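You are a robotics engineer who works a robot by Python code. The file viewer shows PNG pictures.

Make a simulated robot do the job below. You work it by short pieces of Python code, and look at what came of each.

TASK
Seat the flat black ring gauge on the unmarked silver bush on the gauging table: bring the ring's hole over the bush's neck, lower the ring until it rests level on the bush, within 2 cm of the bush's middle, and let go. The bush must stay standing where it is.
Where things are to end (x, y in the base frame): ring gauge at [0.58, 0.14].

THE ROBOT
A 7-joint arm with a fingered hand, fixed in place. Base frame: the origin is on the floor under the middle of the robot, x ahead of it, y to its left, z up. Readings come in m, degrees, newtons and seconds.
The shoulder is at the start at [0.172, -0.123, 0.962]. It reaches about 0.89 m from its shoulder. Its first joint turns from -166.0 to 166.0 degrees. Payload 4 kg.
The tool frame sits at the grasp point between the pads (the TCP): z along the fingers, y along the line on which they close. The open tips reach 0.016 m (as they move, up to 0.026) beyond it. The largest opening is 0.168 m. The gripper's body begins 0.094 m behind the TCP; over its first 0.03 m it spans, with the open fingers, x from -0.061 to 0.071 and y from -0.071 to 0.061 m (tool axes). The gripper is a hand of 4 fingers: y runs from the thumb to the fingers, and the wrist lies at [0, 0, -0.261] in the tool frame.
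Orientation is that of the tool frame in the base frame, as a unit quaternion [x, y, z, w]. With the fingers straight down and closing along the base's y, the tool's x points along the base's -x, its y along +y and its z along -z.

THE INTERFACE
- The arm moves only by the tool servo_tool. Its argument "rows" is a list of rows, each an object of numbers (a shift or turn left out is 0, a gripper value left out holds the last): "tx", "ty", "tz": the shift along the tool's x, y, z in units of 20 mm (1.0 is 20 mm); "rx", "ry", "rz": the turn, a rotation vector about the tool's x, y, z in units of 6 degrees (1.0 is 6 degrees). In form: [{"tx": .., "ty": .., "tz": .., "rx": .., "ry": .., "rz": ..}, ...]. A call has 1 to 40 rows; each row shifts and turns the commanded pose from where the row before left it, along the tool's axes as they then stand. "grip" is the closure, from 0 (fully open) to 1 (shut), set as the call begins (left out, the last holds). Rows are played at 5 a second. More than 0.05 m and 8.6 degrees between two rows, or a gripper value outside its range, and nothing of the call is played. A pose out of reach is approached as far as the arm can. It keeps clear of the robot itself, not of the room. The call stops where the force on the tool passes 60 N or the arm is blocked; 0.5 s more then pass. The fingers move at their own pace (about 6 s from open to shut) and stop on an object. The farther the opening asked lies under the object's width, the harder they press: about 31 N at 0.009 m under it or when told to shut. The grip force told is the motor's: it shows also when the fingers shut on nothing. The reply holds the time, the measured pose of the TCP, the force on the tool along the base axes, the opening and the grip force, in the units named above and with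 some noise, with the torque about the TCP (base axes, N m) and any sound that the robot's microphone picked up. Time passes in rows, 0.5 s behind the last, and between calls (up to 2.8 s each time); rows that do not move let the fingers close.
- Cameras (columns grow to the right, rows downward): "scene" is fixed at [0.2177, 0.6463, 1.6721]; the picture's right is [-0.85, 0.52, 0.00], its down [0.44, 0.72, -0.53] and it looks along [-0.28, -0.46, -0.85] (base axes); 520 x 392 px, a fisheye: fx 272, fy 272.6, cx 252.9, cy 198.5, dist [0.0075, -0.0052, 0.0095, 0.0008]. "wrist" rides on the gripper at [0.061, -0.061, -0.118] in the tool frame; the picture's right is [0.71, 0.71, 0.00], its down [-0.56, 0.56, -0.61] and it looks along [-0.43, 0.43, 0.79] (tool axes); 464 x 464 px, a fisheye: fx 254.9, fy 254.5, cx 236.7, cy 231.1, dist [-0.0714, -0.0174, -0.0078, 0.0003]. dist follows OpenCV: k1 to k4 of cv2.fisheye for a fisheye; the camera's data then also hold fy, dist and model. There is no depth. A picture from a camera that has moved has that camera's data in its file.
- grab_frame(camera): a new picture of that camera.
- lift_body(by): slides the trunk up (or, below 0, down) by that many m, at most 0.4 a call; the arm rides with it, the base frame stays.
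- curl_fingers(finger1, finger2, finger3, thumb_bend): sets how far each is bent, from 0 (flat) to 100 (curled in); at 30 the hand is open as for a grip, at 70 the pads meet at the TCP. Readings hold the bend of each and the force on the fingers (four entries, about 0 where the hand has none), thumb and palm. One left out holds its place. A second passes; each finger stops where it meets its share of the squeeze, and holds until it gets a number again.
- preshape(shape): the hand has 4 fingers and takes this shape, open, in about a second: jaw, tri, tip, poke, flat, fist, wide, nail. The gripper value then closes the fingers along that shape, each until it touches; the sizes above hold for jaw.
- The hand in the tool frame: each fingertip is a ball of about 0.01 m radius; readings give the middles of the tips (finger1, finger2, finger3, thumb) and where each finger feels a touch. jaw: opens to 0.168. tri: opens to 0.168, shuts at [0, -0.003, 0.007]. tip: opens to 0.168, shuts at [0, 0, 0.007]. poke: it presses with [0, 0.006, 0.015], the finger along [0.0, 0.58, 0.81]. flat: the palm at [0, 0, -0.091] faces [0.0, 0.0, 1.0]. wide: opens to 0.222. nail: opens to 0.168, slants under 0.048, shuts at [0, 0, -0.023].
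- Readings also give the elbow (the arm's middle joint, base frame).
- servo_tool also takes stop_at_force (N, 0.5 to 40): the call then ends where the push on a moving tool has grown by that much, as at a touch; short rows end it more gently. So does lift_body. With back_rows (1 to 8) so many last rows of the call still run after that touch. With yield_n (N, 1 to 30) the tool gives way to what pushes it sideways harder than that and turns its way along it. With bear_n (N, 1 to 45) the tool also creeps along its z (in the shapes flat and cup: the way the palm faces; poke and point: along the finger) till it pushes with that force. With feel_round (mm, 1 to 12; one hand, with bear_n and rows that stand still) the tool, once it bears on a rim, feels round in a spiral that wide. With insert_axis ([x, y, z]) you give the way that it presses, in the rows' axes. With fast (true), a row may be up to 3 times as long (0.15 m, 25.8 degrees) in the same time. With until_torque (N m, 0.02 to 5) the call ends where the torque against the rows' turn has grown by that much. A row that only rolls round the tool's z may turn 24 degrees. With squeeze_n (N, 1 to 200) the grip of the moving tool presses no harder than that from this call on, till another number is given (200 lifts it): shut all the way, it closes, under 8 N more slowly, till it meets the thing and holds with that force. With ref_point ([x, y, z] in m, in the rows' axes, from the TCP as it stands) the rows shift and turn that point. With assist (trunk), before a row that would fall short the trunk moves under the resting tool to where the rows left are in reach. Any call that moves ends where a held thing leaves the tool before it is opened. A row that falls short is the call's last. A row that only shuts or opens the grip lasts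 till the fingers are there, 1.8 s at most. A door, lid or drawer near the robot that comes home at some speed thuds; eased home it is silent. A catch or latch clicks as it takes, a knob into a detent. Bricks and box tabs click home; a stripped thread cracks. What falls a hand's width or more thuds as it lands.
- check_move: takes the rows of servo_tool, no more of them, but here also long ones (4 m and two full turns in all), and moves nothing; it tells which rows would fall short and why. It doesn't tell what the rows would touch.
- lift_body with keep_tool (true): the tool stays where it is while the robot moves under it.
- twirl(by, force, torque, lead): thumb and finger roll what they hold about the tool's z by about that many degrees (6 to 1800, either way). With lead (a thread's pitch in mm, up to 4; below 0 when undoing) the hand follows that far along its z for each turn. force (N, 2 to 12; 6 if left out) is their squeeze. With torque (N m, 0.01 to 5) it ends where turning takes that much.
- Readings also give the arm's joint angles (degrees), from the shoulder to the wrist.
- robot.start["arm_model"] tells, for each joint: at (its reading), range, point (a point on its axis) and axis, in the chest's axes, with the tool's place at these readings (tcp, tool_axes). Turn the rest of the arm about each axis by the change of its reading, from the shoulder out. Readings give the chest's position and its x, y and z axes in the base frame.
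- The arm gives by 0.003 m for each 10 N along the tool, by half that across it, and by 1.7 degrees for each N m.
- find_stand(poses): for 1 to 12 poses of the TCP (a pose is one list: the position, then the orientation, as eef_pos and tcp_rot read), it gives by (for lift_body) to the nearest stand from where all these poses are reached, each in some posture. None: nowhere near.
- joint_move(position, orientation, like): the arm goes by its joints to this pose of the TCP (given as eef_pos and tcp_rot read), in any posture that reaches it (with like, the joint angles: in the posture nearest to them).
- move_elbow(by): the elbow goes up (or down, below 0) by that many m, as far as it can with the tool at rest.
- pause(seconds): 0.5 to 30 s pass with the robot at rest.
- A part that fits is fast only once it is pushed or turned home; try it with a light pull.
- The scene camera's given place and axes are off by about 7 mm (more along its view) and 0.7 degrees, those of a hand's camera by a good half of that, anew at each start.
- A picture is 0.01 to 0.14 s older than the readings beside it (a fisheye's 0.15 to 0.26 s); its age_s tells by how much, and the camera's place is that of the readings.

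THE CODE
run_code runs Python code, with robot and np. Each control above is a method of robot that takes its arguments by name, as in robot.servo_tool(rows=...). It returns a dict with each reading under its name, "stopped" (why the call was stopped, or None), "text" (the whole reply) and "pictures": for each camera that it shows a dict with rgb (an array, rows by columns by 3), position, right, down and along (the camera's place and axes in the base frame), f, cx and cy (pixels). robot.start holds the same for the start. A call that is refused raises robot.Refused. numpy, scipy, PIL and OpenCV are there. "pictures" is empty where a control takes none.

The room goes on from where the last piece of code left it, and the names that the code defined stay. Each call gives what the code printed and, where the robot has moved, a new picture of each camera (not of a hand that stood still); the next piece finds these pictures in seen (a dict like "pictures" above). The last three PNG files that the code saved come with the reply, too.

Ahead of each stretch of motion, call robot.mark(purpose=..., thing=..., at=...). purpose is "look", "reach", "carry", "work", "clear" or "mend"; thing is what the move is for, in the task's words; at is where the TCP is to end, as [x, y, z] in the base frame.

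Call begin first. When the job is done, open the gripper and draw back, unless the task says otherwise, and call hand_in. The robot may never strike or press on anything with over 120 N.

Request:
begin()

```text
The code runs in /workdir/runs/start0.
time_s: 0.0
eef_pos: [0.4033, -0.1458, 1.1881]
tcp_rot: [0.0, 1.0, 0.0, -0.001]
force: [-0.9, -0.1, 0.9]
wrist_torque: [0.0, -0.02, 0.01]
grip_width: 0.1682
finger_force: 0.0
shape: jaw
bend: [30.0, 30.0, 30.0, 30.0]
finger forces: [0.1, 0.0, 0.0, 0.1, 0.1, 0.0]
fingertips: [[0.093, 0.0001, 0.007], [0.0, 0.0937, 0.0077], [-0.0928, -0.0009, 0.007], [0.0001, -0.0939, 0.0067]]
joint angles: [47.8, -42.0, -11.6, 78.9, 0.0, 112.7, -95.8]
elbow: [0.1536, -0.1211, 1.3059]
trunk travel left (down, up): [-0.525, 0.065]
chest position: [0.0003, 0.0016, 1.0407]
chest axes: [[1.0, 0.0, 0.0], [0.0, 1.0, 0.0], [0.0, 0.0, 1.0]]
at 0 s; pictures: scene, wrist
```

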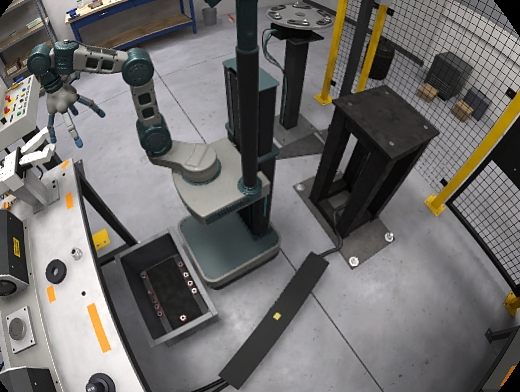

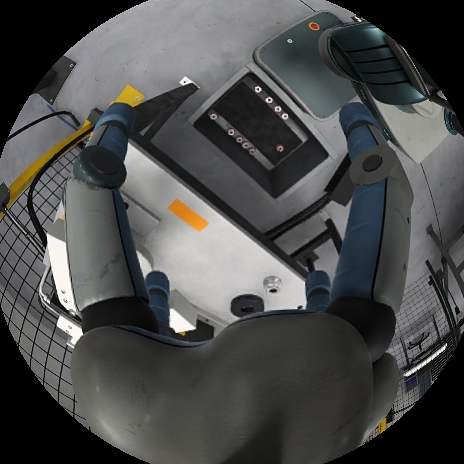

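```python
import cv2
from PIL import Image
s=robot.start
print({k:v for k,v in s.items() if k not in('pictures','text')})
for c,p in s['pictures'].items():
    print(c,{k:v for k,v in p.items() if k!='rgb'})
def crop(p,x0,y0,x1,y1,k,name):
    im=Image.fromarray(np.array(p['rgb']).astype(np.uint8)).crop((x0,y0,x1,y1)).resize(((x1-x0)*k,(y1-y0)*k),Image.BICUBIC); im.save(name)
crop(s['pictures']['scene'],0,130,160,392,4,'a.png')
crop(s['pictures']['scene'],35,235,105,305,12,'b.png')
crop(s['pictures']['wrist'],215,260,315,330,10,'c.png')
```

```text
{'stopped': None, 'time_s': 0.0, 'eef_pos': [0.4033, -0.1458, 1.1881], 'tcp_rot': [0.0, 1.0, 0.0, -0.001], 'force': [-0.9, -0.1, 0.9], 'wrist_torque': [0.0, -0.02, 0.01], 'grip_width': 0.1682, 'finger_force': 0.0, 'shape': 'jaw', 'bend': [30.0, 30.0, 30.0, 30.0], 'finger forces': [0.1, 0.0, 0.0, 0.1, 0.1, 0.0], 'fingertips': [[0.093, 0.0001, 0.007], [0.0, 0.0937, 0.0077], [-0.0928, -0.0009, 0.007], [0.0001, -0.0939, 0.0067]], 'joint angles': [47.8, -42.0, -11.6, 78.9, 0.0, 112.7, -95.8], 'elbow': [0.1536, -0.1211, 1.3059], 'trunk travel left (down, up)': [-0.525, 0.065], 'chest position': [0.0003, 0.0016, 1.0407], 'chest axes': [[1.0, 0.0, 0.0], [0.0, 1.0, 0.0], [0.0, 0.0, 1.0]], 'arm_model': {'at': [47.78, -42.03, -11.61, 78.93, -0.01, 112.68, -95.76], 'range': [[-164.0, 164.0], [-135.0, 135.0], [-84.0, 118.0], [2.0, 147.0], [-84.0, 84.0], [-115.0, 115.0], [-172.0, 172.0]], 'point': [[0.06, 0.0, -0.1597], [0.1715, -0.1229, -0.0797], [0.1715, -0.1229, 0.0001], [0.1541, -0.1212, 0.2642], [0.3344, -0.1393, 0.379], [0.4032, -0.1463, 0.4078], [0.4032, -0.1463, 0.3378]], 'axis': [[0.0, 0.0, -1.0], [0.0, 0.0, -1.0], [0.1003, 0.995, 0.0], [0.1003, 0.995, 0.0], [0.3837, -0.0387, -0.9226], [0.1002, 0.995, -0.0001], [0.0, -0.0001, -1.0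]], 'slides': [False, False, False, False, False, False, False], 'tcp': [0.4032, -0.1463, 0.1471], 'tool_axes': [[-1.0, -0.0001, 0.0], [-0.0001, 1.0, -0.0001], [0.0, -0.0001, -1.0]]}}
scene {'position': array([0.2177, 0.6463, 1.6721]), 'right': array([-0.8528,  0.5223,  0.    ]), 'down': array([ 0.4415,  0.7209, -0.5342]), 'along': array([-0.279 , -0.4556, -0.8453]), 'f': 272.0, 'cx': 252.9, 'cy': 198.5, 'fy': 272.6, 'dist': array([ 0.0075, -0.0052,  0.0095,  0.0008]), 'model': 'fisheye', 'age_s': 0.236}
wrist {'position': array([ 0.3427, -0.2067,  1.3068]), 'right': array([-7.063e-01,  7.079e-01, -3.000e-04]), 'down': array([0.5581, 0.557 , 0.615 ]), 'along': array([ 0.4356,  0.4341, -0.7885]), 'f': 254.9, 'cx': 236.7, 'cy': 231.1, 'fy': 254.5, 'dist': array([-0.0714, -0.0174, -0.0078,  0.0003]), 'model': 'fisheye', 'age_s': 0.178}
at 0 s; pictures: a.png, b.png, c.png
```

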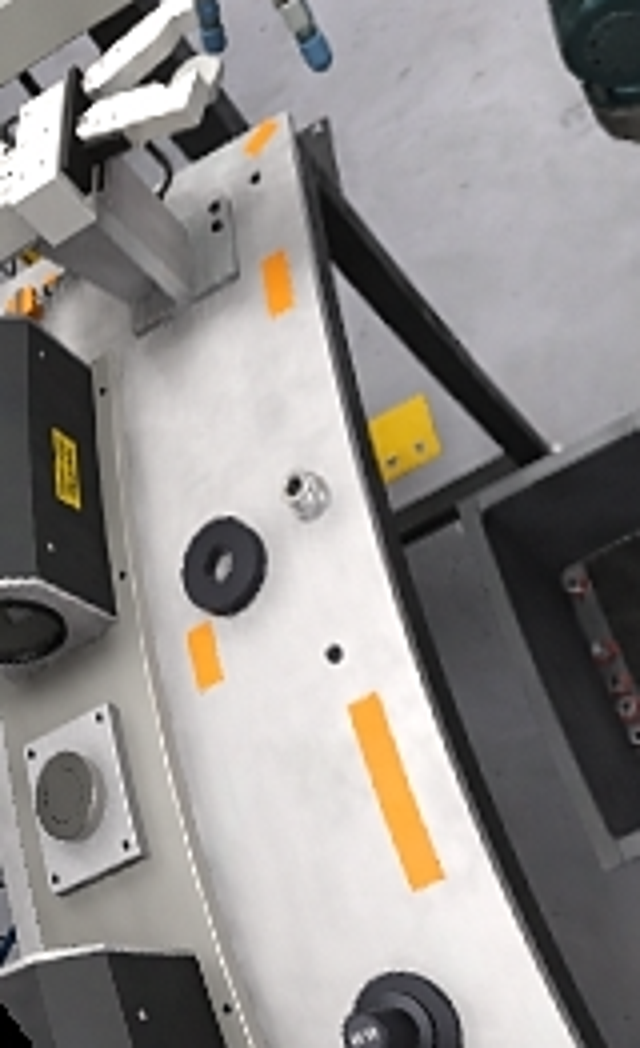

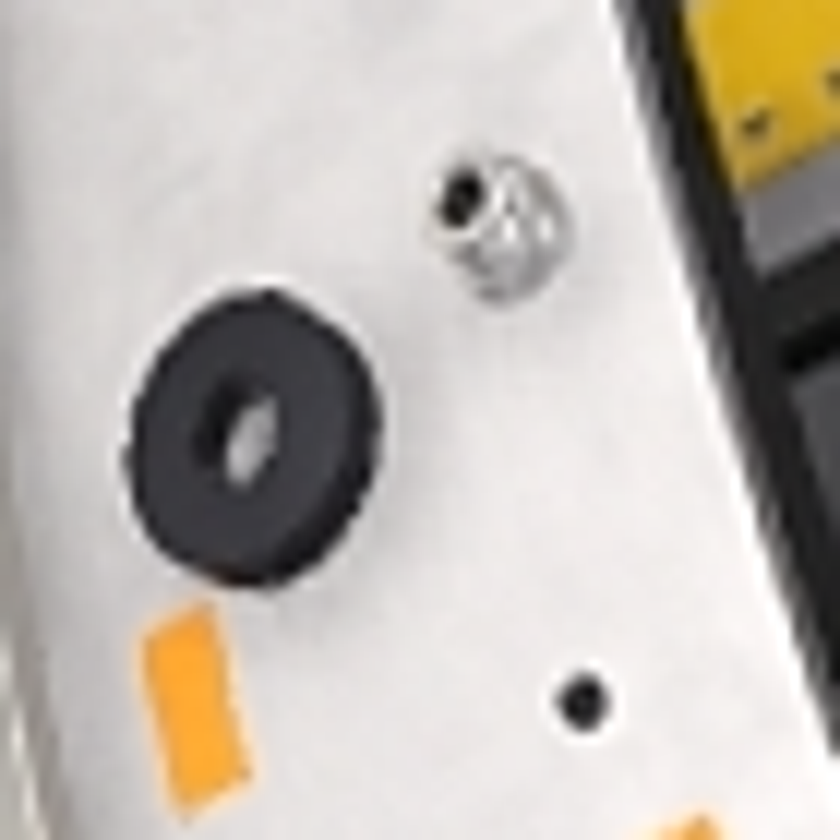

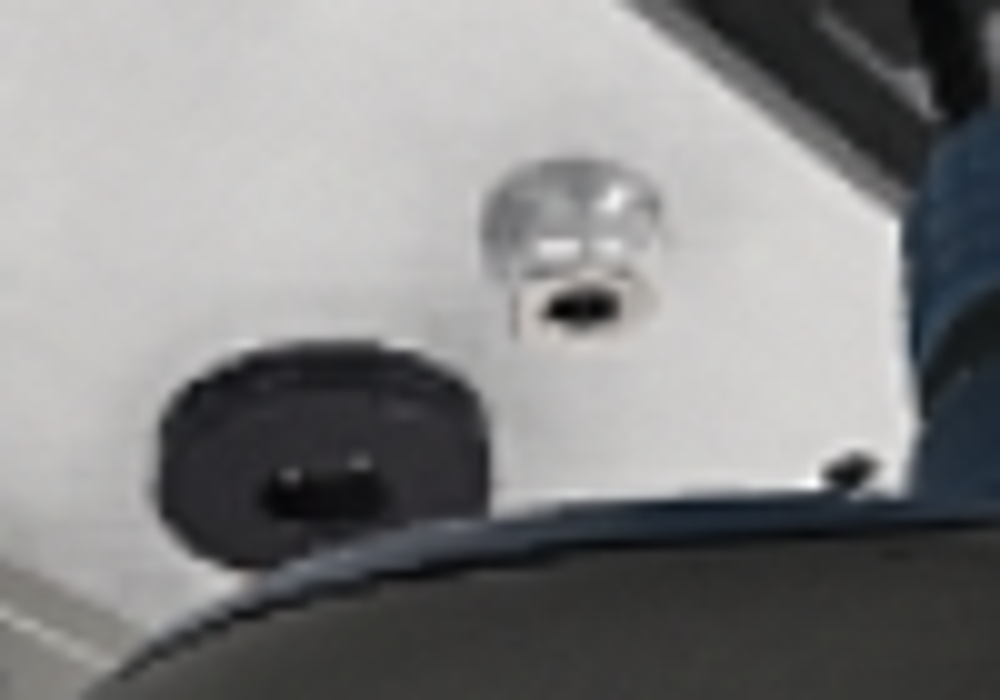

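```python
def ray(p,u,v):
    x=(u-p['cx'])/p['f']; y=(v-p['cy'])/p['fy']; td=np.hypot(x,y); k=p['dist']; t=td
    for _ in range(30):
        f=t*(1+k[0]*t**2+k[1]*t**4+k[2]*t**6+k[3]*t**8)-td
        t-=f/(1+3*k[0]*t**2+5*k[1]*t**4+7*k[2]*t**6+9*k[3]*t**8)
    s_=np.sin(t)/max(td,1e-9)
    d=x*s_*np.array(p['right'])+y*s_*np.array(p['down'])+np.cos(t)*np.array(p['along'])
    return d/np.linalg.norm(d)
def proj(p,P):
    P=np.atleast_2d(P)-p['position']; x=P@p['right']; y=P@p['down']; z=P@p['along']
    r=np.hypot(x,y); t=np.arctan2(r,z); k=p['dist']; td=t*(1+k[0]*t**2+k[1]*t**4+k[2]*t**6+k[3]*t**8)
    return np.stack([p['cx']+p['f']*td*x/np.maximum(r,1e-9),p['cy']+p['fy']*td*y/np.maximum(r,1e-9)],1)
def tri(obs):
    A=np.zeros((3,3));b=np.zeros(3)
    for p,u,v in obs:
        d=ray(p,u,v);M=np.eye(3)-np.outer(d,d);A+=M;b+=M@p['position']
    X=np.linalg.solve(A,b)
    return X,[np.round(proj(p,X)[0]-[u,v],1) for p,u,v in obs]
def onz(p,u,v,z):
    d=ray(p,u,v);return p['position']+d*(z-p['position'][2])/d[2]
def avg(c,n=8):
    ps=[robot.grab_frame(camera=c)['pictures'][c] for _ in range(n)]
    p=dict(ps[-1]);p['rgb']=np.mean([np.array(q['rgb'],float) for q in ps],0)
    for k in('position','right','down','along'):p[k]=np.mean([q[k] for q in ps],0)
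    return p
S0=avg('scene');W0=avg('wrist')
def un(x,y,x0,y0,k):return x0+(x+.5)/k-.5,y0+(y+.5)/k-.5
print('bush top',tri([(S0,*un(461,197,35,235,12)),(W0,*un(582,305,215,260,10))]))
print('hole',tri([(S0,*un(583,703,35,235,12)),(W0,*un(850,470,215,260,10))]))
print('ring top',tri([(S0,*un(238,432,35,235,12)),(W0,*un(325,492,215,260,10))]))
crop(S0,35,235,105,305,12,'b.png')
crop(W0,215,260,315,330,10,'c.png')
crop(W0,100,120,340,350,4,'a.png')
```

```text
bush top (array([0.57832662, 0.13839135, 0.97462977]), [array([-1.4,  0.1]), array([ 1.4, -1.6])])
hole (array([0.59536887, 0.27336358, 0.94650482]), [array([-1.5,  0.2]), array([ 1.3, -1.4])])
ring top (array([0.67331582, 0.16179584, 0.9634036 ]), [array([-1.5, -0.1]), array([ 1.4, -1.6])])
at 0 s; pictures: b.png, c.png, a.png
```

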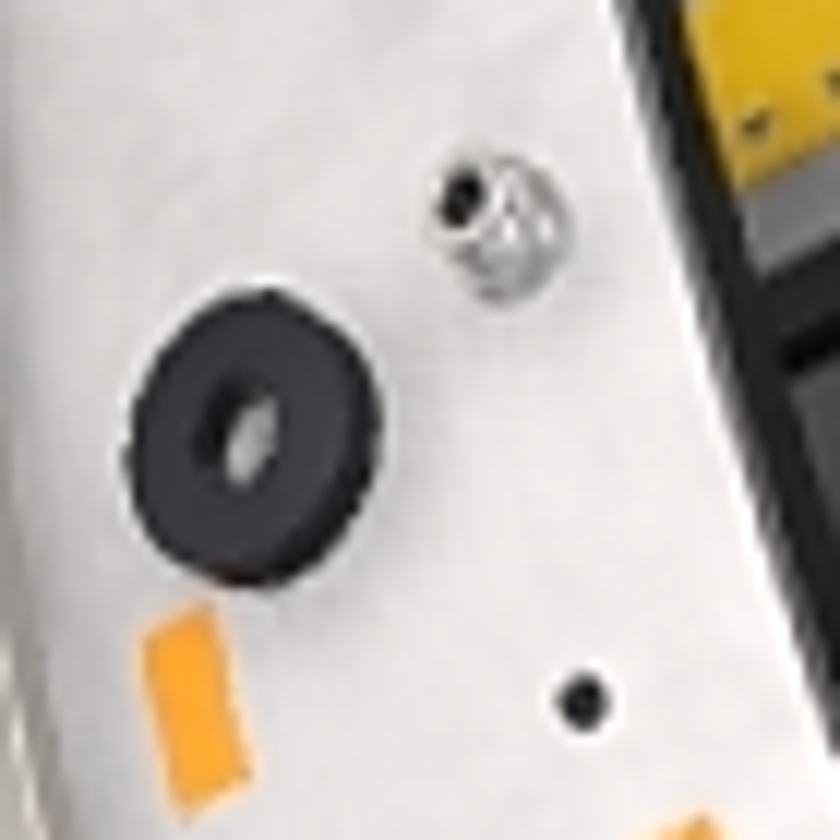

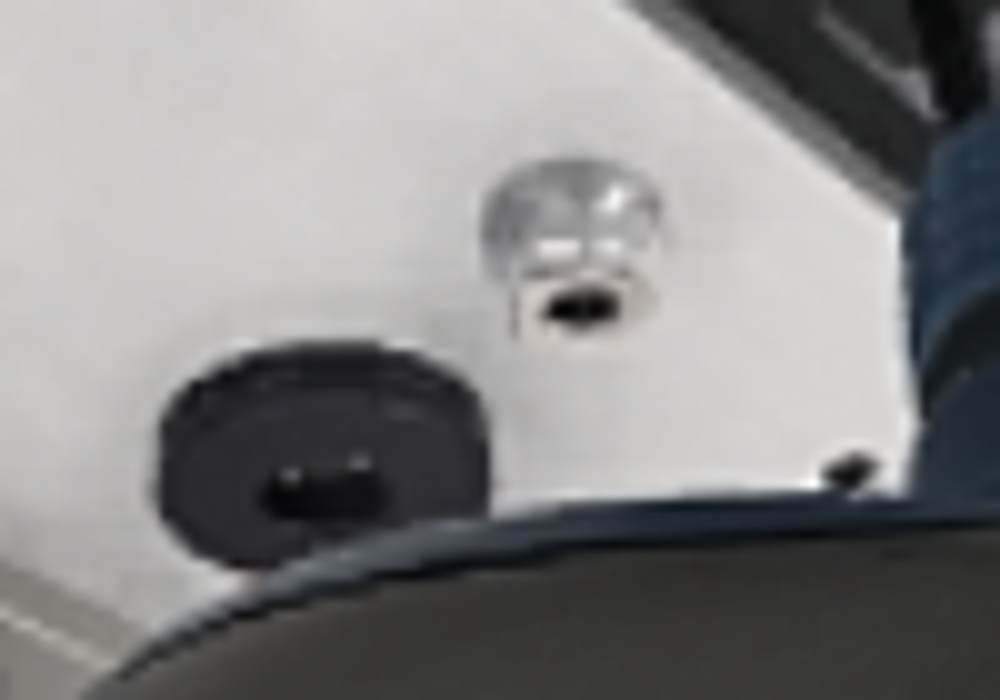

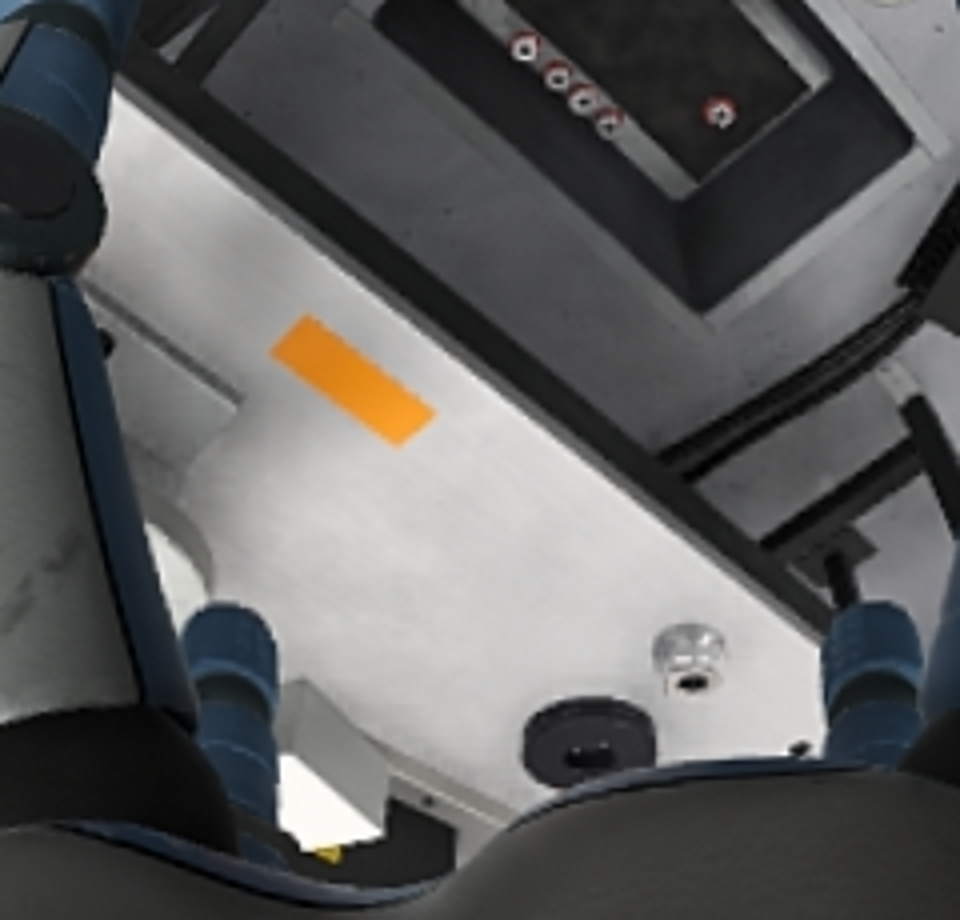

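```python
def top(p,z,xr,yr,res,name=None,grid=0.05):
    xs=np.arange(xr[1],xr[0],-res);ys=np.arange(yr[1],yr[0],-res)
    X,Y=np.meshgrid(xs,ys,indexing='ij')
    uv=proj(p,np.stack([X.ravel(),Y.ravel(),np.full(X.size,z)],1)).reshape(*X.shape,2).astype(np.float32)
    im=cv2.remap(np.array(p['rgb']).astype(np.uint8),uv[...,0],uv[...,1],cv2.INTER_CUBIC)
    if grid:
        for x in np.arange(np.ceil(xr[0]/grid)*grid,xr[1],grid):
            r=int(round((xr[1]-x)/res));cv2.line(im,(0,r),(im.shape[1],r),(0,200,0),1);cv2.putText(im,'%.2f'%x,(0,r-2),0,.4,(255,0,0))
        for y in np.arange(np.ceil(yr[0]/grid)*grid,yr[1],grid):
            c=int(round((yr[1]-y)/res));cv2.line(im,(c,0),(c,im.shape[0]),(0,200,0),1);cv2.putText(im,'%.2f'%y,(c,10),0,.4,(255,0,0))
    if name:Image.fromarray(im).save(name)
    return im
top(S0,0.945,(0.4,1.05),(-0.5,0.6),0.001,'a.png',0.1)
crop(S0,0,30,160,230,5,'b.png')
crop(W0,20,130,220,360,4,'c.png')
```

```text
at 0 s; pictures: a.png, b.png, c.png
```

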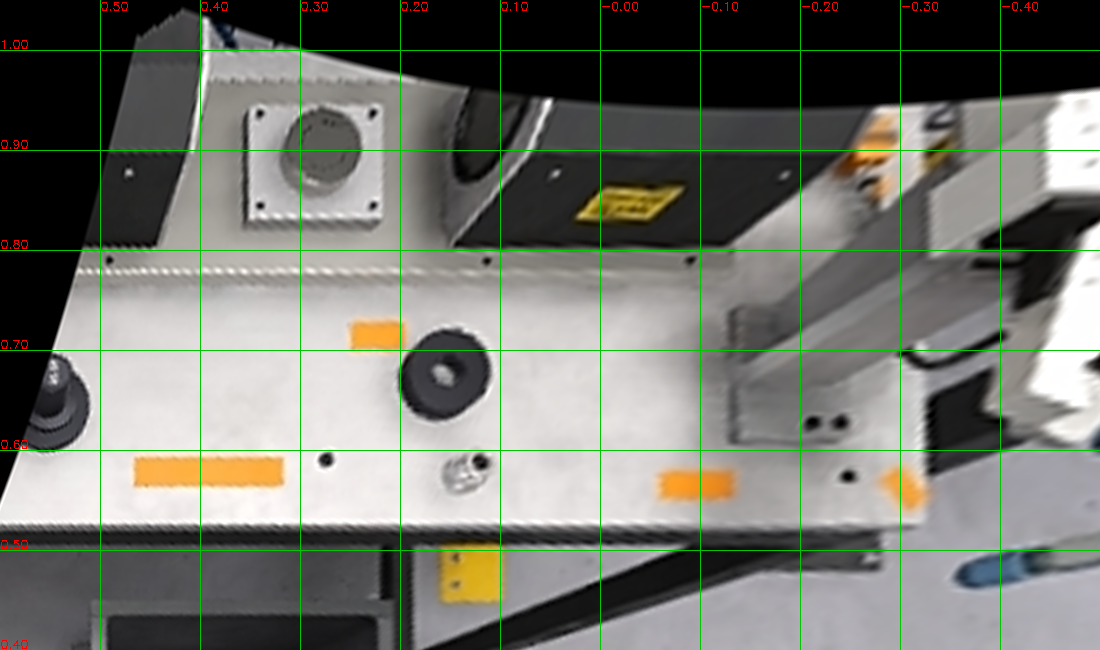

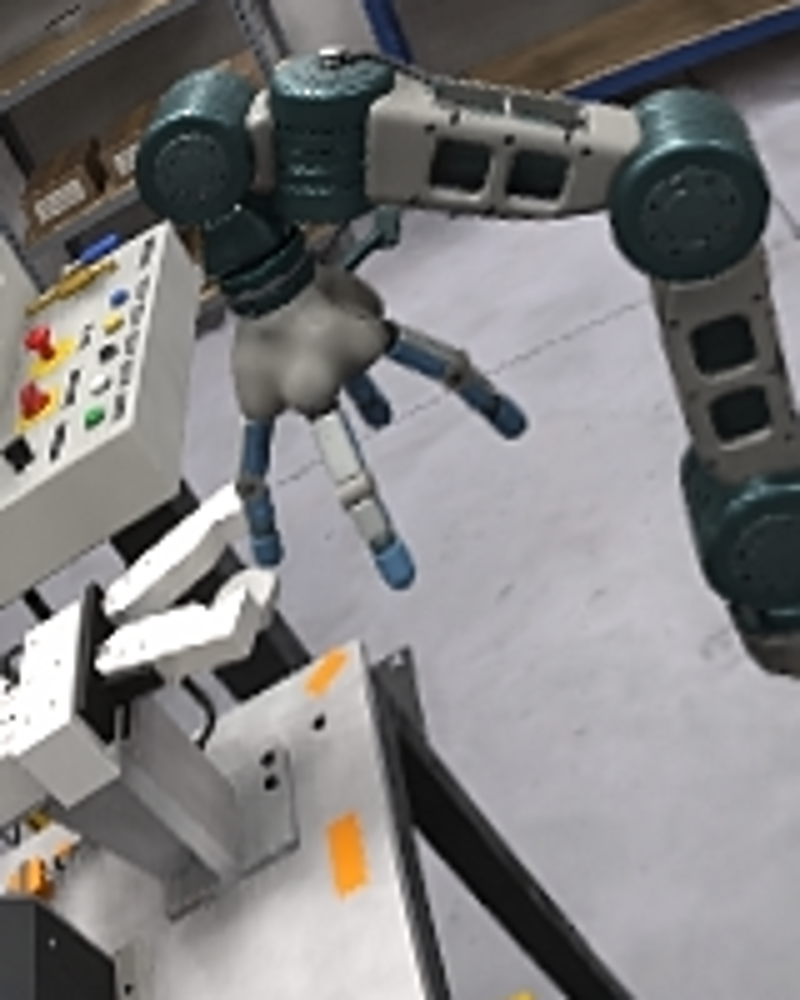

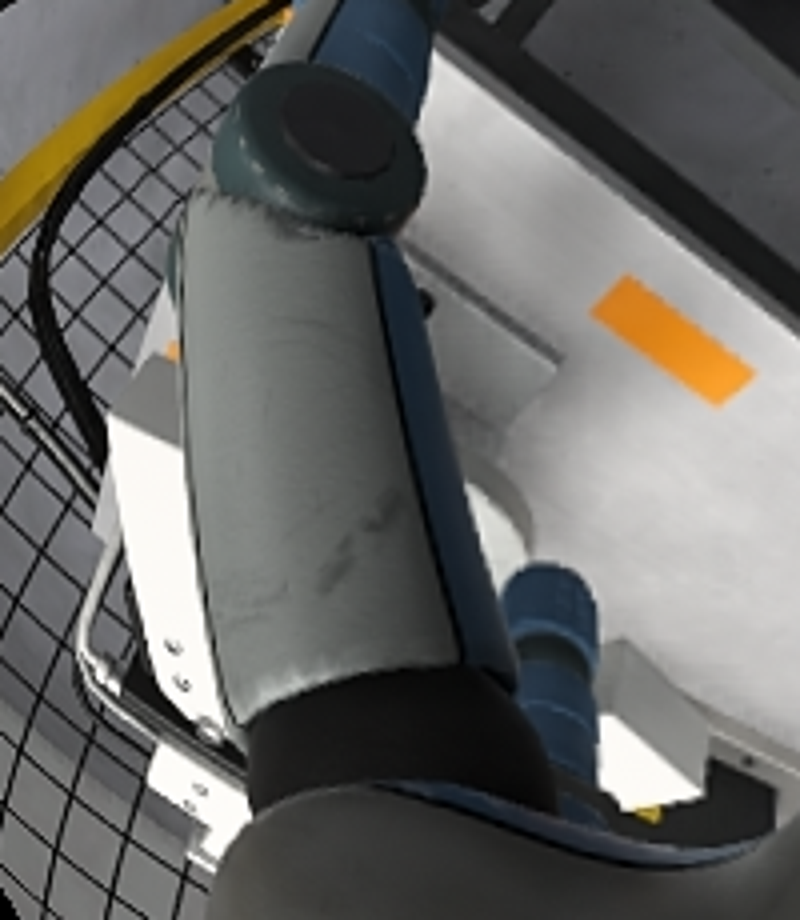

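```python
from scipy.spatial.transform import Rotation as Ro, Slerp
Rdown=Ro.from_quat([0,1,0,0])
def rows_from(p0,R0,ps,Rs):
    rows=[];p=np.array(p0,float);R=R0
    for q,Q in zip(ps,Rs):
        t=R.inv().apply(np.array(q)-p)/0.02; r=np.degrees((R.inv()*Q).as_rotvec())/6
        rows.append(dict(tx=float(t[0]),ty=float(t[1]),tz=float(t[2]),rx=float(r[0]),ry=float(r[1]),rz=float(r[2])));p=np.array(q);R=Q
    return rows
from math import comb
def bez(ctrl,n,R0,R1):
    c=np.array(ctrl,float);m=len(c)-1;t=np.linspace(0,1,500)
    B=sum(comb(m,i)*(t**i*(1-t)**(m-i))[:,None]*c[i] for i in range(m+1))
    L=np.r_[0,np.cumsum(np.linalg.norm(np.diff(B,axis=0),axis=1))];L/=L[-1]
    u=np.arange(1,n+1)/n;e=u*u*(3-2*u)
    ps=np.stack([np.interp(e,L,B[:,i]) for i in range(3)],1)
    sl=Slerp([0,1],Ro.concatenate([R0,R1]))
    return rows_from(c[0],R0,ps,[sl(min(x,1)) for x in e]),ps
def show(r):
    print(r['text'])
Rg=Ro.from_euler('z',-31,degrees=True)*Rdown
p0=np.array(s['eef_pos']);R0=Ro.from_quat(s['tcp_rot'])
hover=np.array([0.671,0.161,1.04])
rows,ps=bez([p0,[0.41,0.08,1.205],[0.655,0.16,1.19],hover],20,R0,Rg)
print(np.round(ps,3), max(np.linalg.norm(np.diff(ps,axis=0),axis=1)))
print(robot.check_move(rows=rows)['text'])
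for z in (1.12,1.15,1.17): print(onz(S0,54,146,z),onz(S0,48,160,z),onz(S0,33,166,z),onz(S0,15,190,z))
```

```text
[[ 0.403 -0.142  1.188]
 [ 0.404 -0.132  1.189]
 [ 0.406 -0.115  1.19 ]
 [ 0.409 -0.094  1.192]
 [ 0.416 -0.069  1.193]
 [ 0.426 -0.04   1.193]
 [ 0.441 -0.011  1.193]
 [ 0.46   0.019  1.192]
 [ 0.484  0.047  1.189]
 [ 0.51   0.073  1.183]
 [ 0.539  0.096  1.175]
 [ 0.568  0.115  1.164]
 [ 0.596  0.131  1.149]
 [ 0.621  0.143  1.131]
 [ 0.641  0.152  1.111]
 [ 0.656  0.157  1.089]
 [ 0.664  0.16   1.07 ]
 [ 0.669  0.161  1.054]
 [ 0.671  0.161  1.044]
 [ 0.671  0.161  1.04 ]] 0.03756785156095745
every row is in reach
fingertips at the last pose, as now bent (base frame): [[0.591, 0.208, 1.034], [0.719, 0.24, 1.034], [0.751, 0.113, 1.034], [0.623, 0.081, 1.034]]
[ 0.51639697 -0.20042809  1.12      ] [ 0.54446673 -0.14262989  1.12      ] [ 0.61131559 -0.15860332  1.12      ] [ 0.69456972 -0.09417149  1.12      ]
[ 0.50016638 -0.15441859  1.15      ] [ 0.52671089 -0.09976103  1.15      ] [ 0.58992731 -0.1148665   1.15      ] [ 0.66865759 -0.05393577  1.15      ]
[ 0.48934599 -0.12374559  1.17      ] [ 0.51487366 -0.0711818   1.17      ] [ 0.57566846 -0.08570861  1.17      ] [ 0.65138283 -0.02711195  1.17      ]
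at 0 s; pictures: scene, wrist
```

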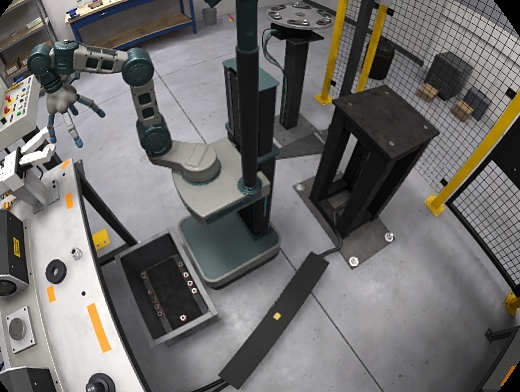

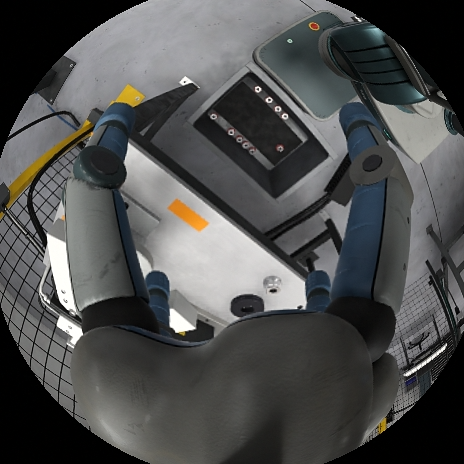

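```python
rows,ps=bez([p0,[0.39,0.10,1.245],[0.65,0.16,1.19],hover],20,R0,Rg)
robot.mark(purpose="reach",thing="ring gauge",at=hover.tolist())
r=robot.servo_tool(rows=rows,grip=0.3);show(r)
r1=r
W1=avg('wrist',4);S1=avg('scene',4)
crop(W1,0,0,464,464,2,'a.png')
crop(S1,0,130,200,340,4,'b.png')
```

```text
time_s: 1.6
eef_pos: [0.4067, -0.0843, 1.2008]
tcp_rot: [0.031, 1.0, -0.003, 0.001]
force: [-0.4, 0.2, -0.1]
wrist_torque: [0.04, 0.01, -0.02]
grip_width: 0.1182
finger_force: 0.1
shape: jaw
bend: [42.0, 42.0, 42.0, 42.0]
finger forces: [0.0, 0.1, 0.0, 0.1, 0.1, 0.1]
fingertips: [[0.0683, 0.0, 0.0066], [0.0001, 0.0681, 0.0061], [-0.0676, -0.0004, 0.0066], [0.0002, -0.0686, 0.0072]]
joint angles: [50.5, -61.2, -7.5, 72.2, -0.8, 115.3, -75.1]
elbow: [0.166, -0.1258, 1.3065]
out of reach, approached as far as the arm can: row 5 (row 5: joint 6 at its end (1 is at the shoulder); short by 0.017 m and 1.0 degrees)
joints allow a turn about the tool's z of: [250.0, -100.0]
trunk travel left (down, up): [-0.525, 0.065]
chest position: [0.0003, 0.0015, 1.0407]
chest axes: [[1.0, 0.0, 0.0], [0.0, 1.0, 0.0001], [0.0, -0.0001, 1.0]]
at 2 s; pictures: scene, wrist, a.png, b.png
```

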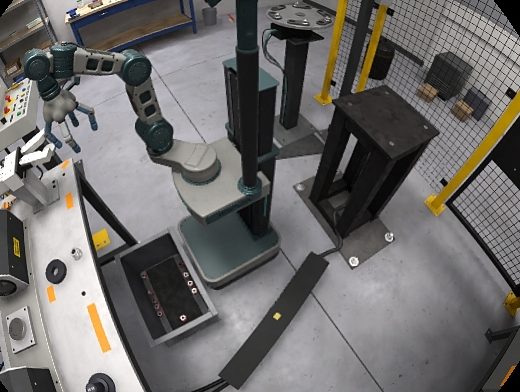

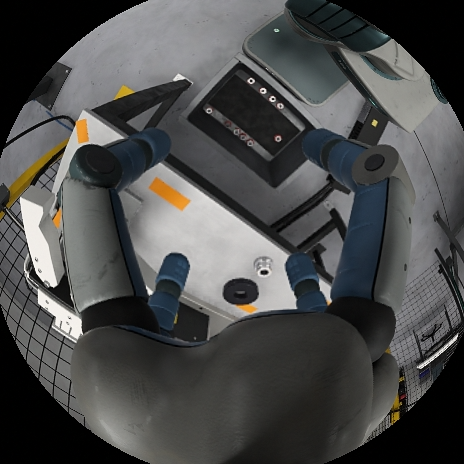

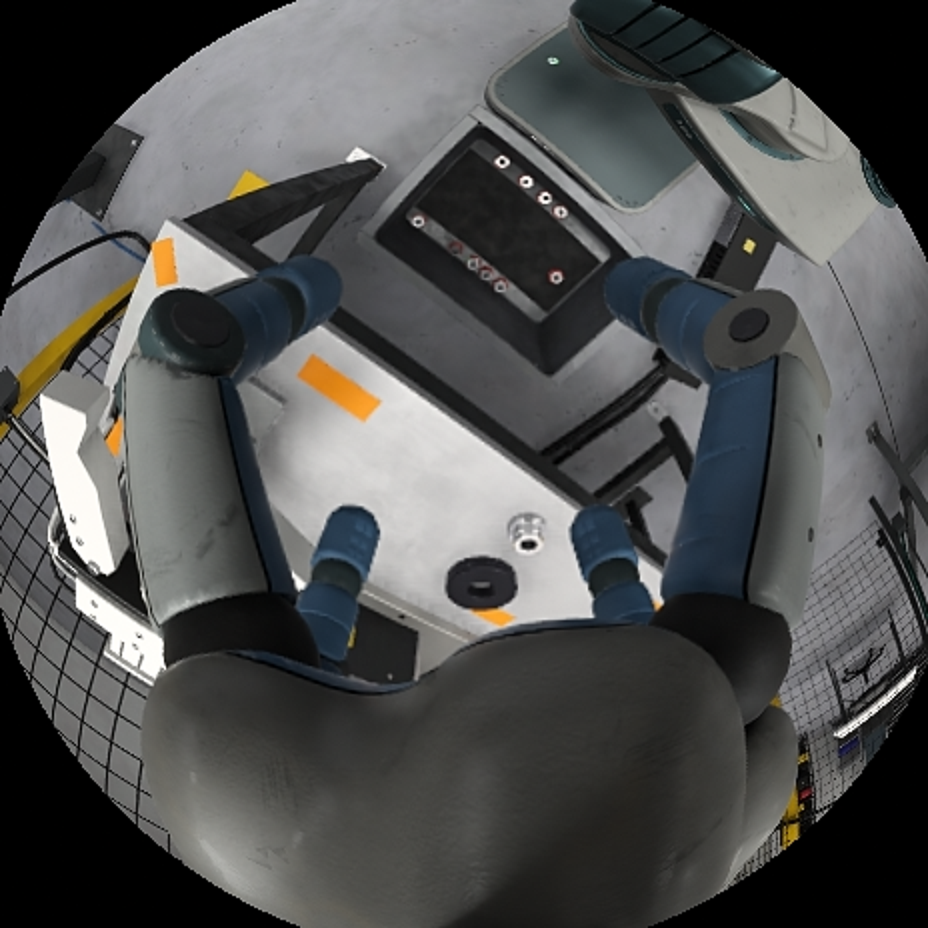

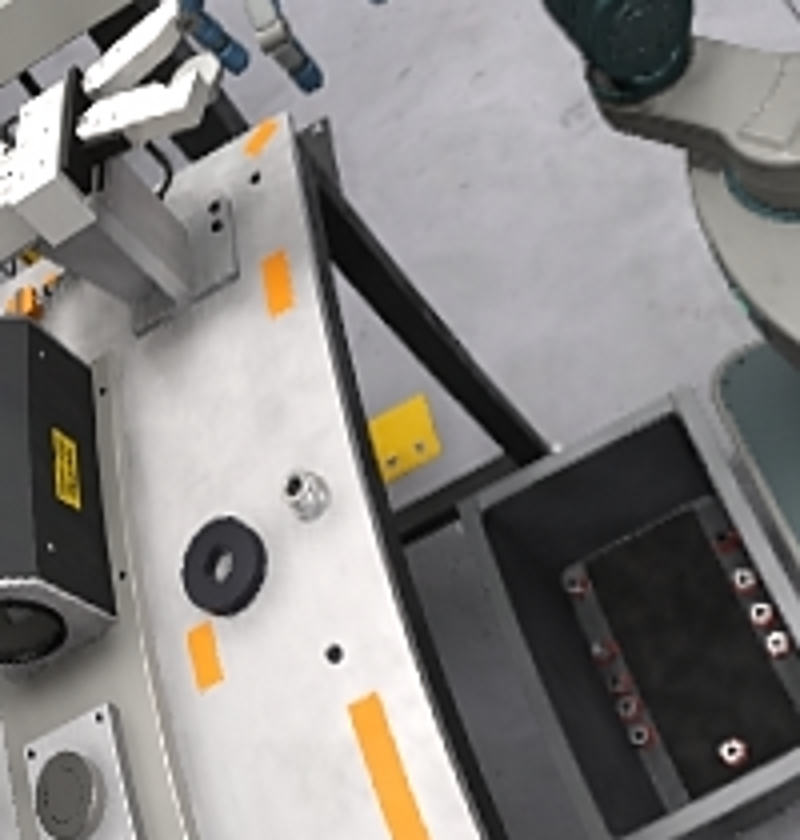

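```python
p1=np.array(r['eef_pos']);R1=Ro.from_quat(r['tcp_rot'])
rows,ps=bez([p1,[0.43,0.09,1.185],[0.655,0.16,1.18],hover],18,R1,Rg)
print(np.round(ps,3))
print(robot.check_move(rows=rows)['text'])
for z in (1.10,1.12,1.14,1.16): print(z,onz(W0,196,329,z),onz(W0,171,309,z),onz(S0,47,156,z),onz(S0,32,159,z))
```

```text
[[ 0.407 -0.08   1.2  ]
 [ 0.409 -0.069  1.199]
 [ 0.414 -0.052  1.198]
 [ 0.421 -0.03   1.196]
 [ 0.433 -0.006  1.193]
 [ 0.45   0.02   1.19 ]
 [ 0.472  0.046  1.185]
 [ 0.498  0.071  1.18 ]
 [ 0.526  0.093  1.172]
 [ 0.556  0.112  1.162]
 [ 0.585  0.128  1.149]
 [ 0.613  0.141  1.133]
 [ 0.636  0.15   1.113]
 [ 0.653  0.156  1.092]
 [ 0.663  0.159  1.072]
 [ 0.668  0.161  1.055]
 [ 0.67   0.161  1.044]
 [ 0.671  0.161  1.04 ]]
every row is in reach
fingertips at the last pose, as now bent (base frame): [[0.614, 0.198, 1.034], [0.708, 0.221, 1.034], [0.731, 0.128, 1.034], [0.637, 0.105, 1.033]]
1.1 [0.64851579 0.00394561 1.1       ] [ 0.62954136 -0.05820505  1.1       ] [ 0.56014305 -0.19662898  1.1       ] [ 0.63103882 -0.23155778  1.1       ]
1.12 [ 0.6189398  -0.01642631  1.12      ] [ 0.60180041 -0.07256627  1.12      ] [ 0.54817161 -0.16716109  1.12      ] [ 0.61658894 -0.20086882  1.12      ]
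1.14 [ 0.5893638  -0.03679822  1.14      ] [ 0.57405947 -0.08692748  1.14      ] [ 0.53620017 -0.1376932   1.14      ] [ 0.60213906 -0.17017986  1.14      ]
1.16 [ 0.55978781 -0.05717014  1.16      ] [ 0.54631853 -0.10128869  1.16      ] [ 0.52422873 -0.10822531  1.16      ] [ 0.58768918 -0.13949089  1.16      ]
at 2 s; pictures: scene, wrist
```

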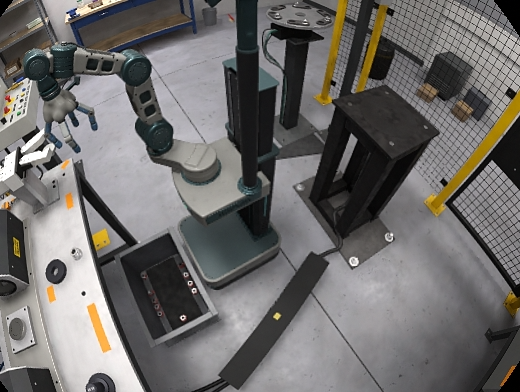

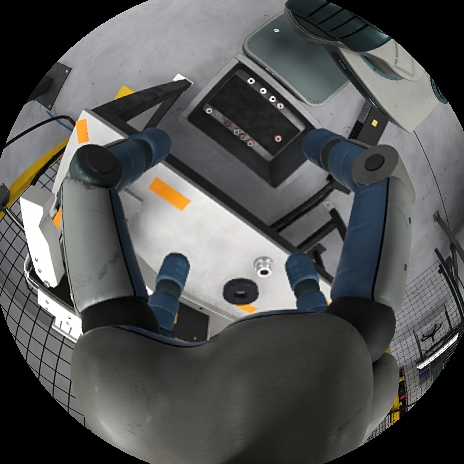

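```python
print(tri([(W0,62.6,291.4),(W1,37.3,258.8)]))
print(tri([(W0,65.1,300.4),(W1,41.8,270.3)]))
print(tri([(W0,46.5,233),(W1,20,198)]))
z=1.18
a=[top(p,z,(0.35,0.75),(-0.3,0.1),0.001,None,0.05) for p in (W0,W1,S1)]
Image.fromarray(np.hstack(a)).save('a.png')
```

```text
(array([ 0.60897908, -0.21227633,  1.17687222]), [array([ 0.9, -1.2]), array([-0.8,  1.2])])
(array([ 0.63472598, -0.20486576,  1.17314049]), [array([ 0.9, -1.3]), array([-0.9,  1.3])])
(array([ 0.53563756, -0.25221775,  1.17500636]), [array([ 0.3, -0.5]), array([-0.3,  0.4])])
at 2 s; pictures: a.png
```

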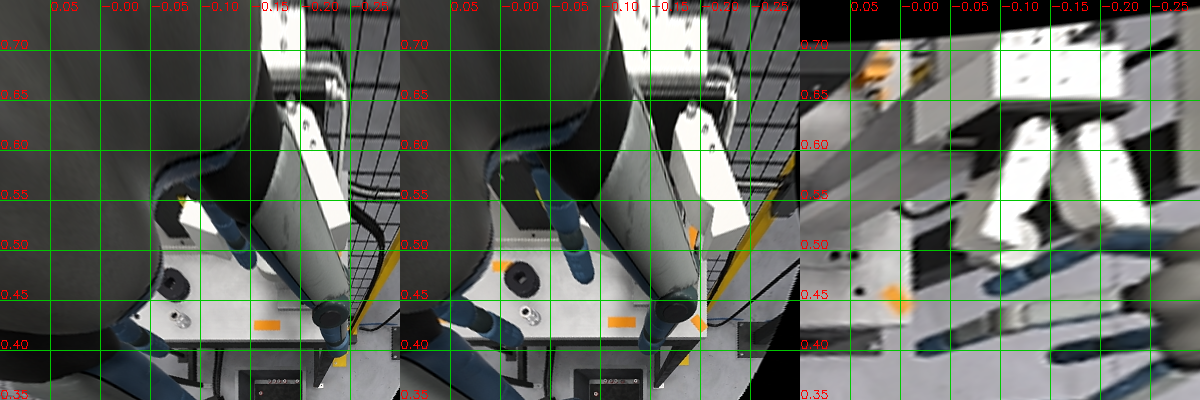

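```python
robot.mark(purpose="reach",thing="ring gauge",at=hover.tolist())
r=robot.servo_tool(rows=rows);show(r)
r2=r
W2=avg('wrist',4);S2=avg('scene',4)
crop(W2,0,0,464,464,2,'a.png')
crop(S2,0,130,200,340,4,'b.png')
```

```text
time_s: 5.5
eef_pos: [0.6733, 0.1626, 1.0388]
tcp_rot: [0.268, 0.963, 0.003, 0.001]
force: [0.2, -0.1, 0.3]
wrist_torque: [-0.02, -0.03, -0.02]
grip_width: 0.1173
finger_force: 0.0
shape: jaw
bend: [42.0, 42.0, 42.0, 42.0]
finger forces: [0.0, 0.0, 0.1, 0.0, 0.0, 0.0]
fingertips: [[0.0681, -0.0002, 0.0062], [0.0005, 0.0682, 0.0056], [-0.0677, -0.0002, 0.0058], [0.0002, -0.0686, 0.0072]]
joint angles: [-3.5, -15.4, 39.4, 41.9, 1.3, 98.5, -41.2]
elbow: [0.4117, 0.0772, 1.2204]
joints allow a turn about the tool's z of: [220.0, -130.0]
trunk travel left (down, up): [-0.525, 0.065]
chest position: [0.0005, 0.0017, 1.0407]
chest axes: [[1.0, 0.0, -0.0002], [0.0, 1.0, -0.0002], [0.0002, 0.0002, 1.0]]
at 5 s; pictures: scene, wrist, a.png, b.png
```

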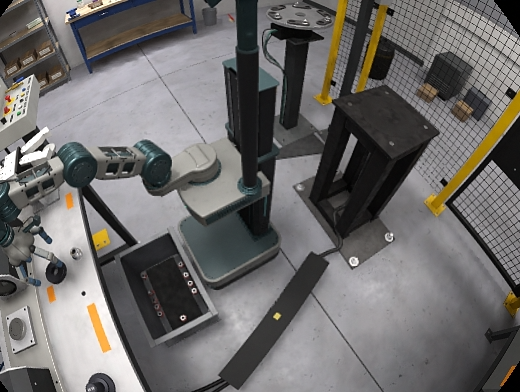

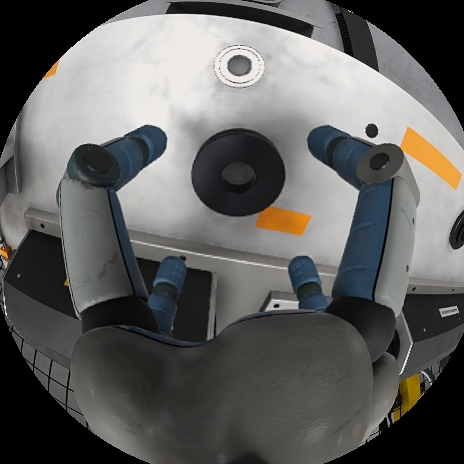

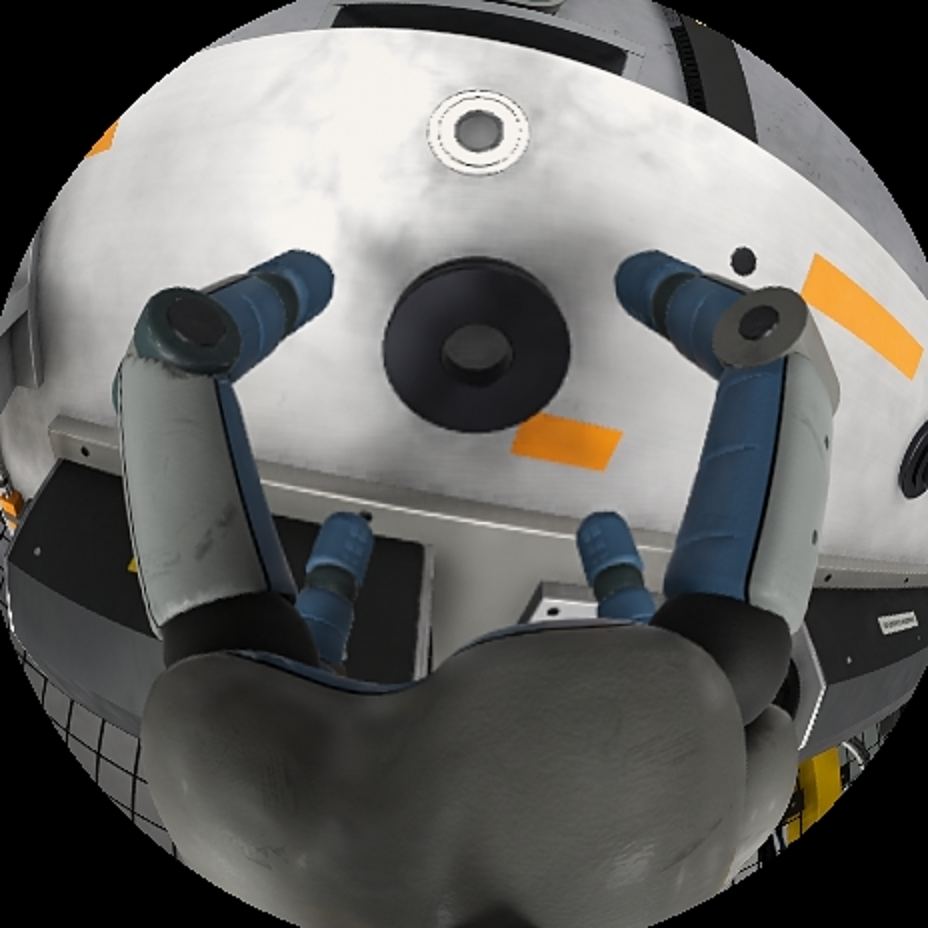

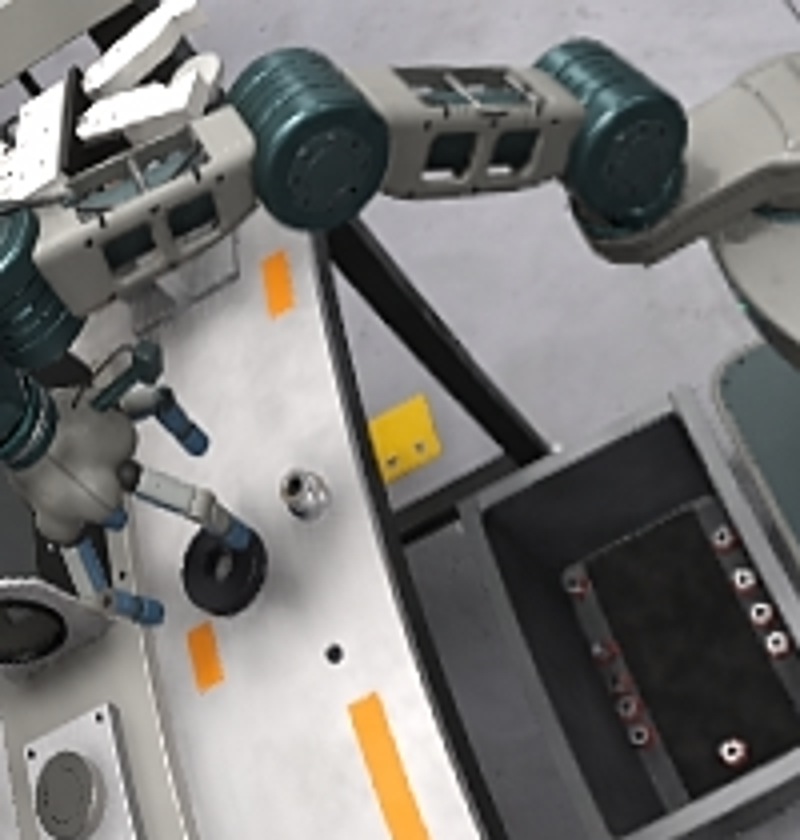

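```python
def cropg(p,x0,y0,x1,y1,k,name,g=1.0):
    q=dict(p);q['rgb']=255*(np.array(p['rgb'],float)/255)**g;crop(q,x0,y0,x1,y1,k,name)
cropg(W2,180,115,320,245,7,'a.png',0.5)
cropg(W2,204,35,274,95,12,'b.png',1.6)
cropg(W1,215,245,285,320,12,'c.png',1.0)
for p in (W0,W1,W2):print(p['position'],p['along'])
print('bush',tri([(W0,*un(582,305,215,260,10)),(W1,264,271.6),(W2,239.2,65.2)]))
print('hole',tri([(W0,*un(850,470,215,260,10)),(W2,371.3,130.5)]))
print('ring',tri([(W0,*un(325,492,215,260,10)),(W1,240.5,293.3),(W2,238.3,177)]))
```

```text
[ 0.3427 -0.2067  1.3068] [ 0.4356  0.4341 -0.7885]
[ 0.341  -0.1395  1.319 ] [ 0.461   0.403  -0.7907]
[0.59   0.1417 1.1582] [ 0.5999  0.1517 -0.7856]
bush (array([0.5863213 , 0.14490304, 0.97090627]), [array([0.3, 0.1]), array([-1.2, -0. ]), array([ 2.1, -1.1])])
hole (array([0.6032349 , 0.27928253, 0.9438477 ]), [array([-0.1, -0. ]), array([ 0.3, -0.1])])
ring (array([0.68197984, 0.16782709, 0.9598253 ]), [array([ 0.4, -0.3]), array([-1. ,  0.6]), array([ 1.3, -1.3])])
at 5 s; pictures: a.png, b.png, c.png
```

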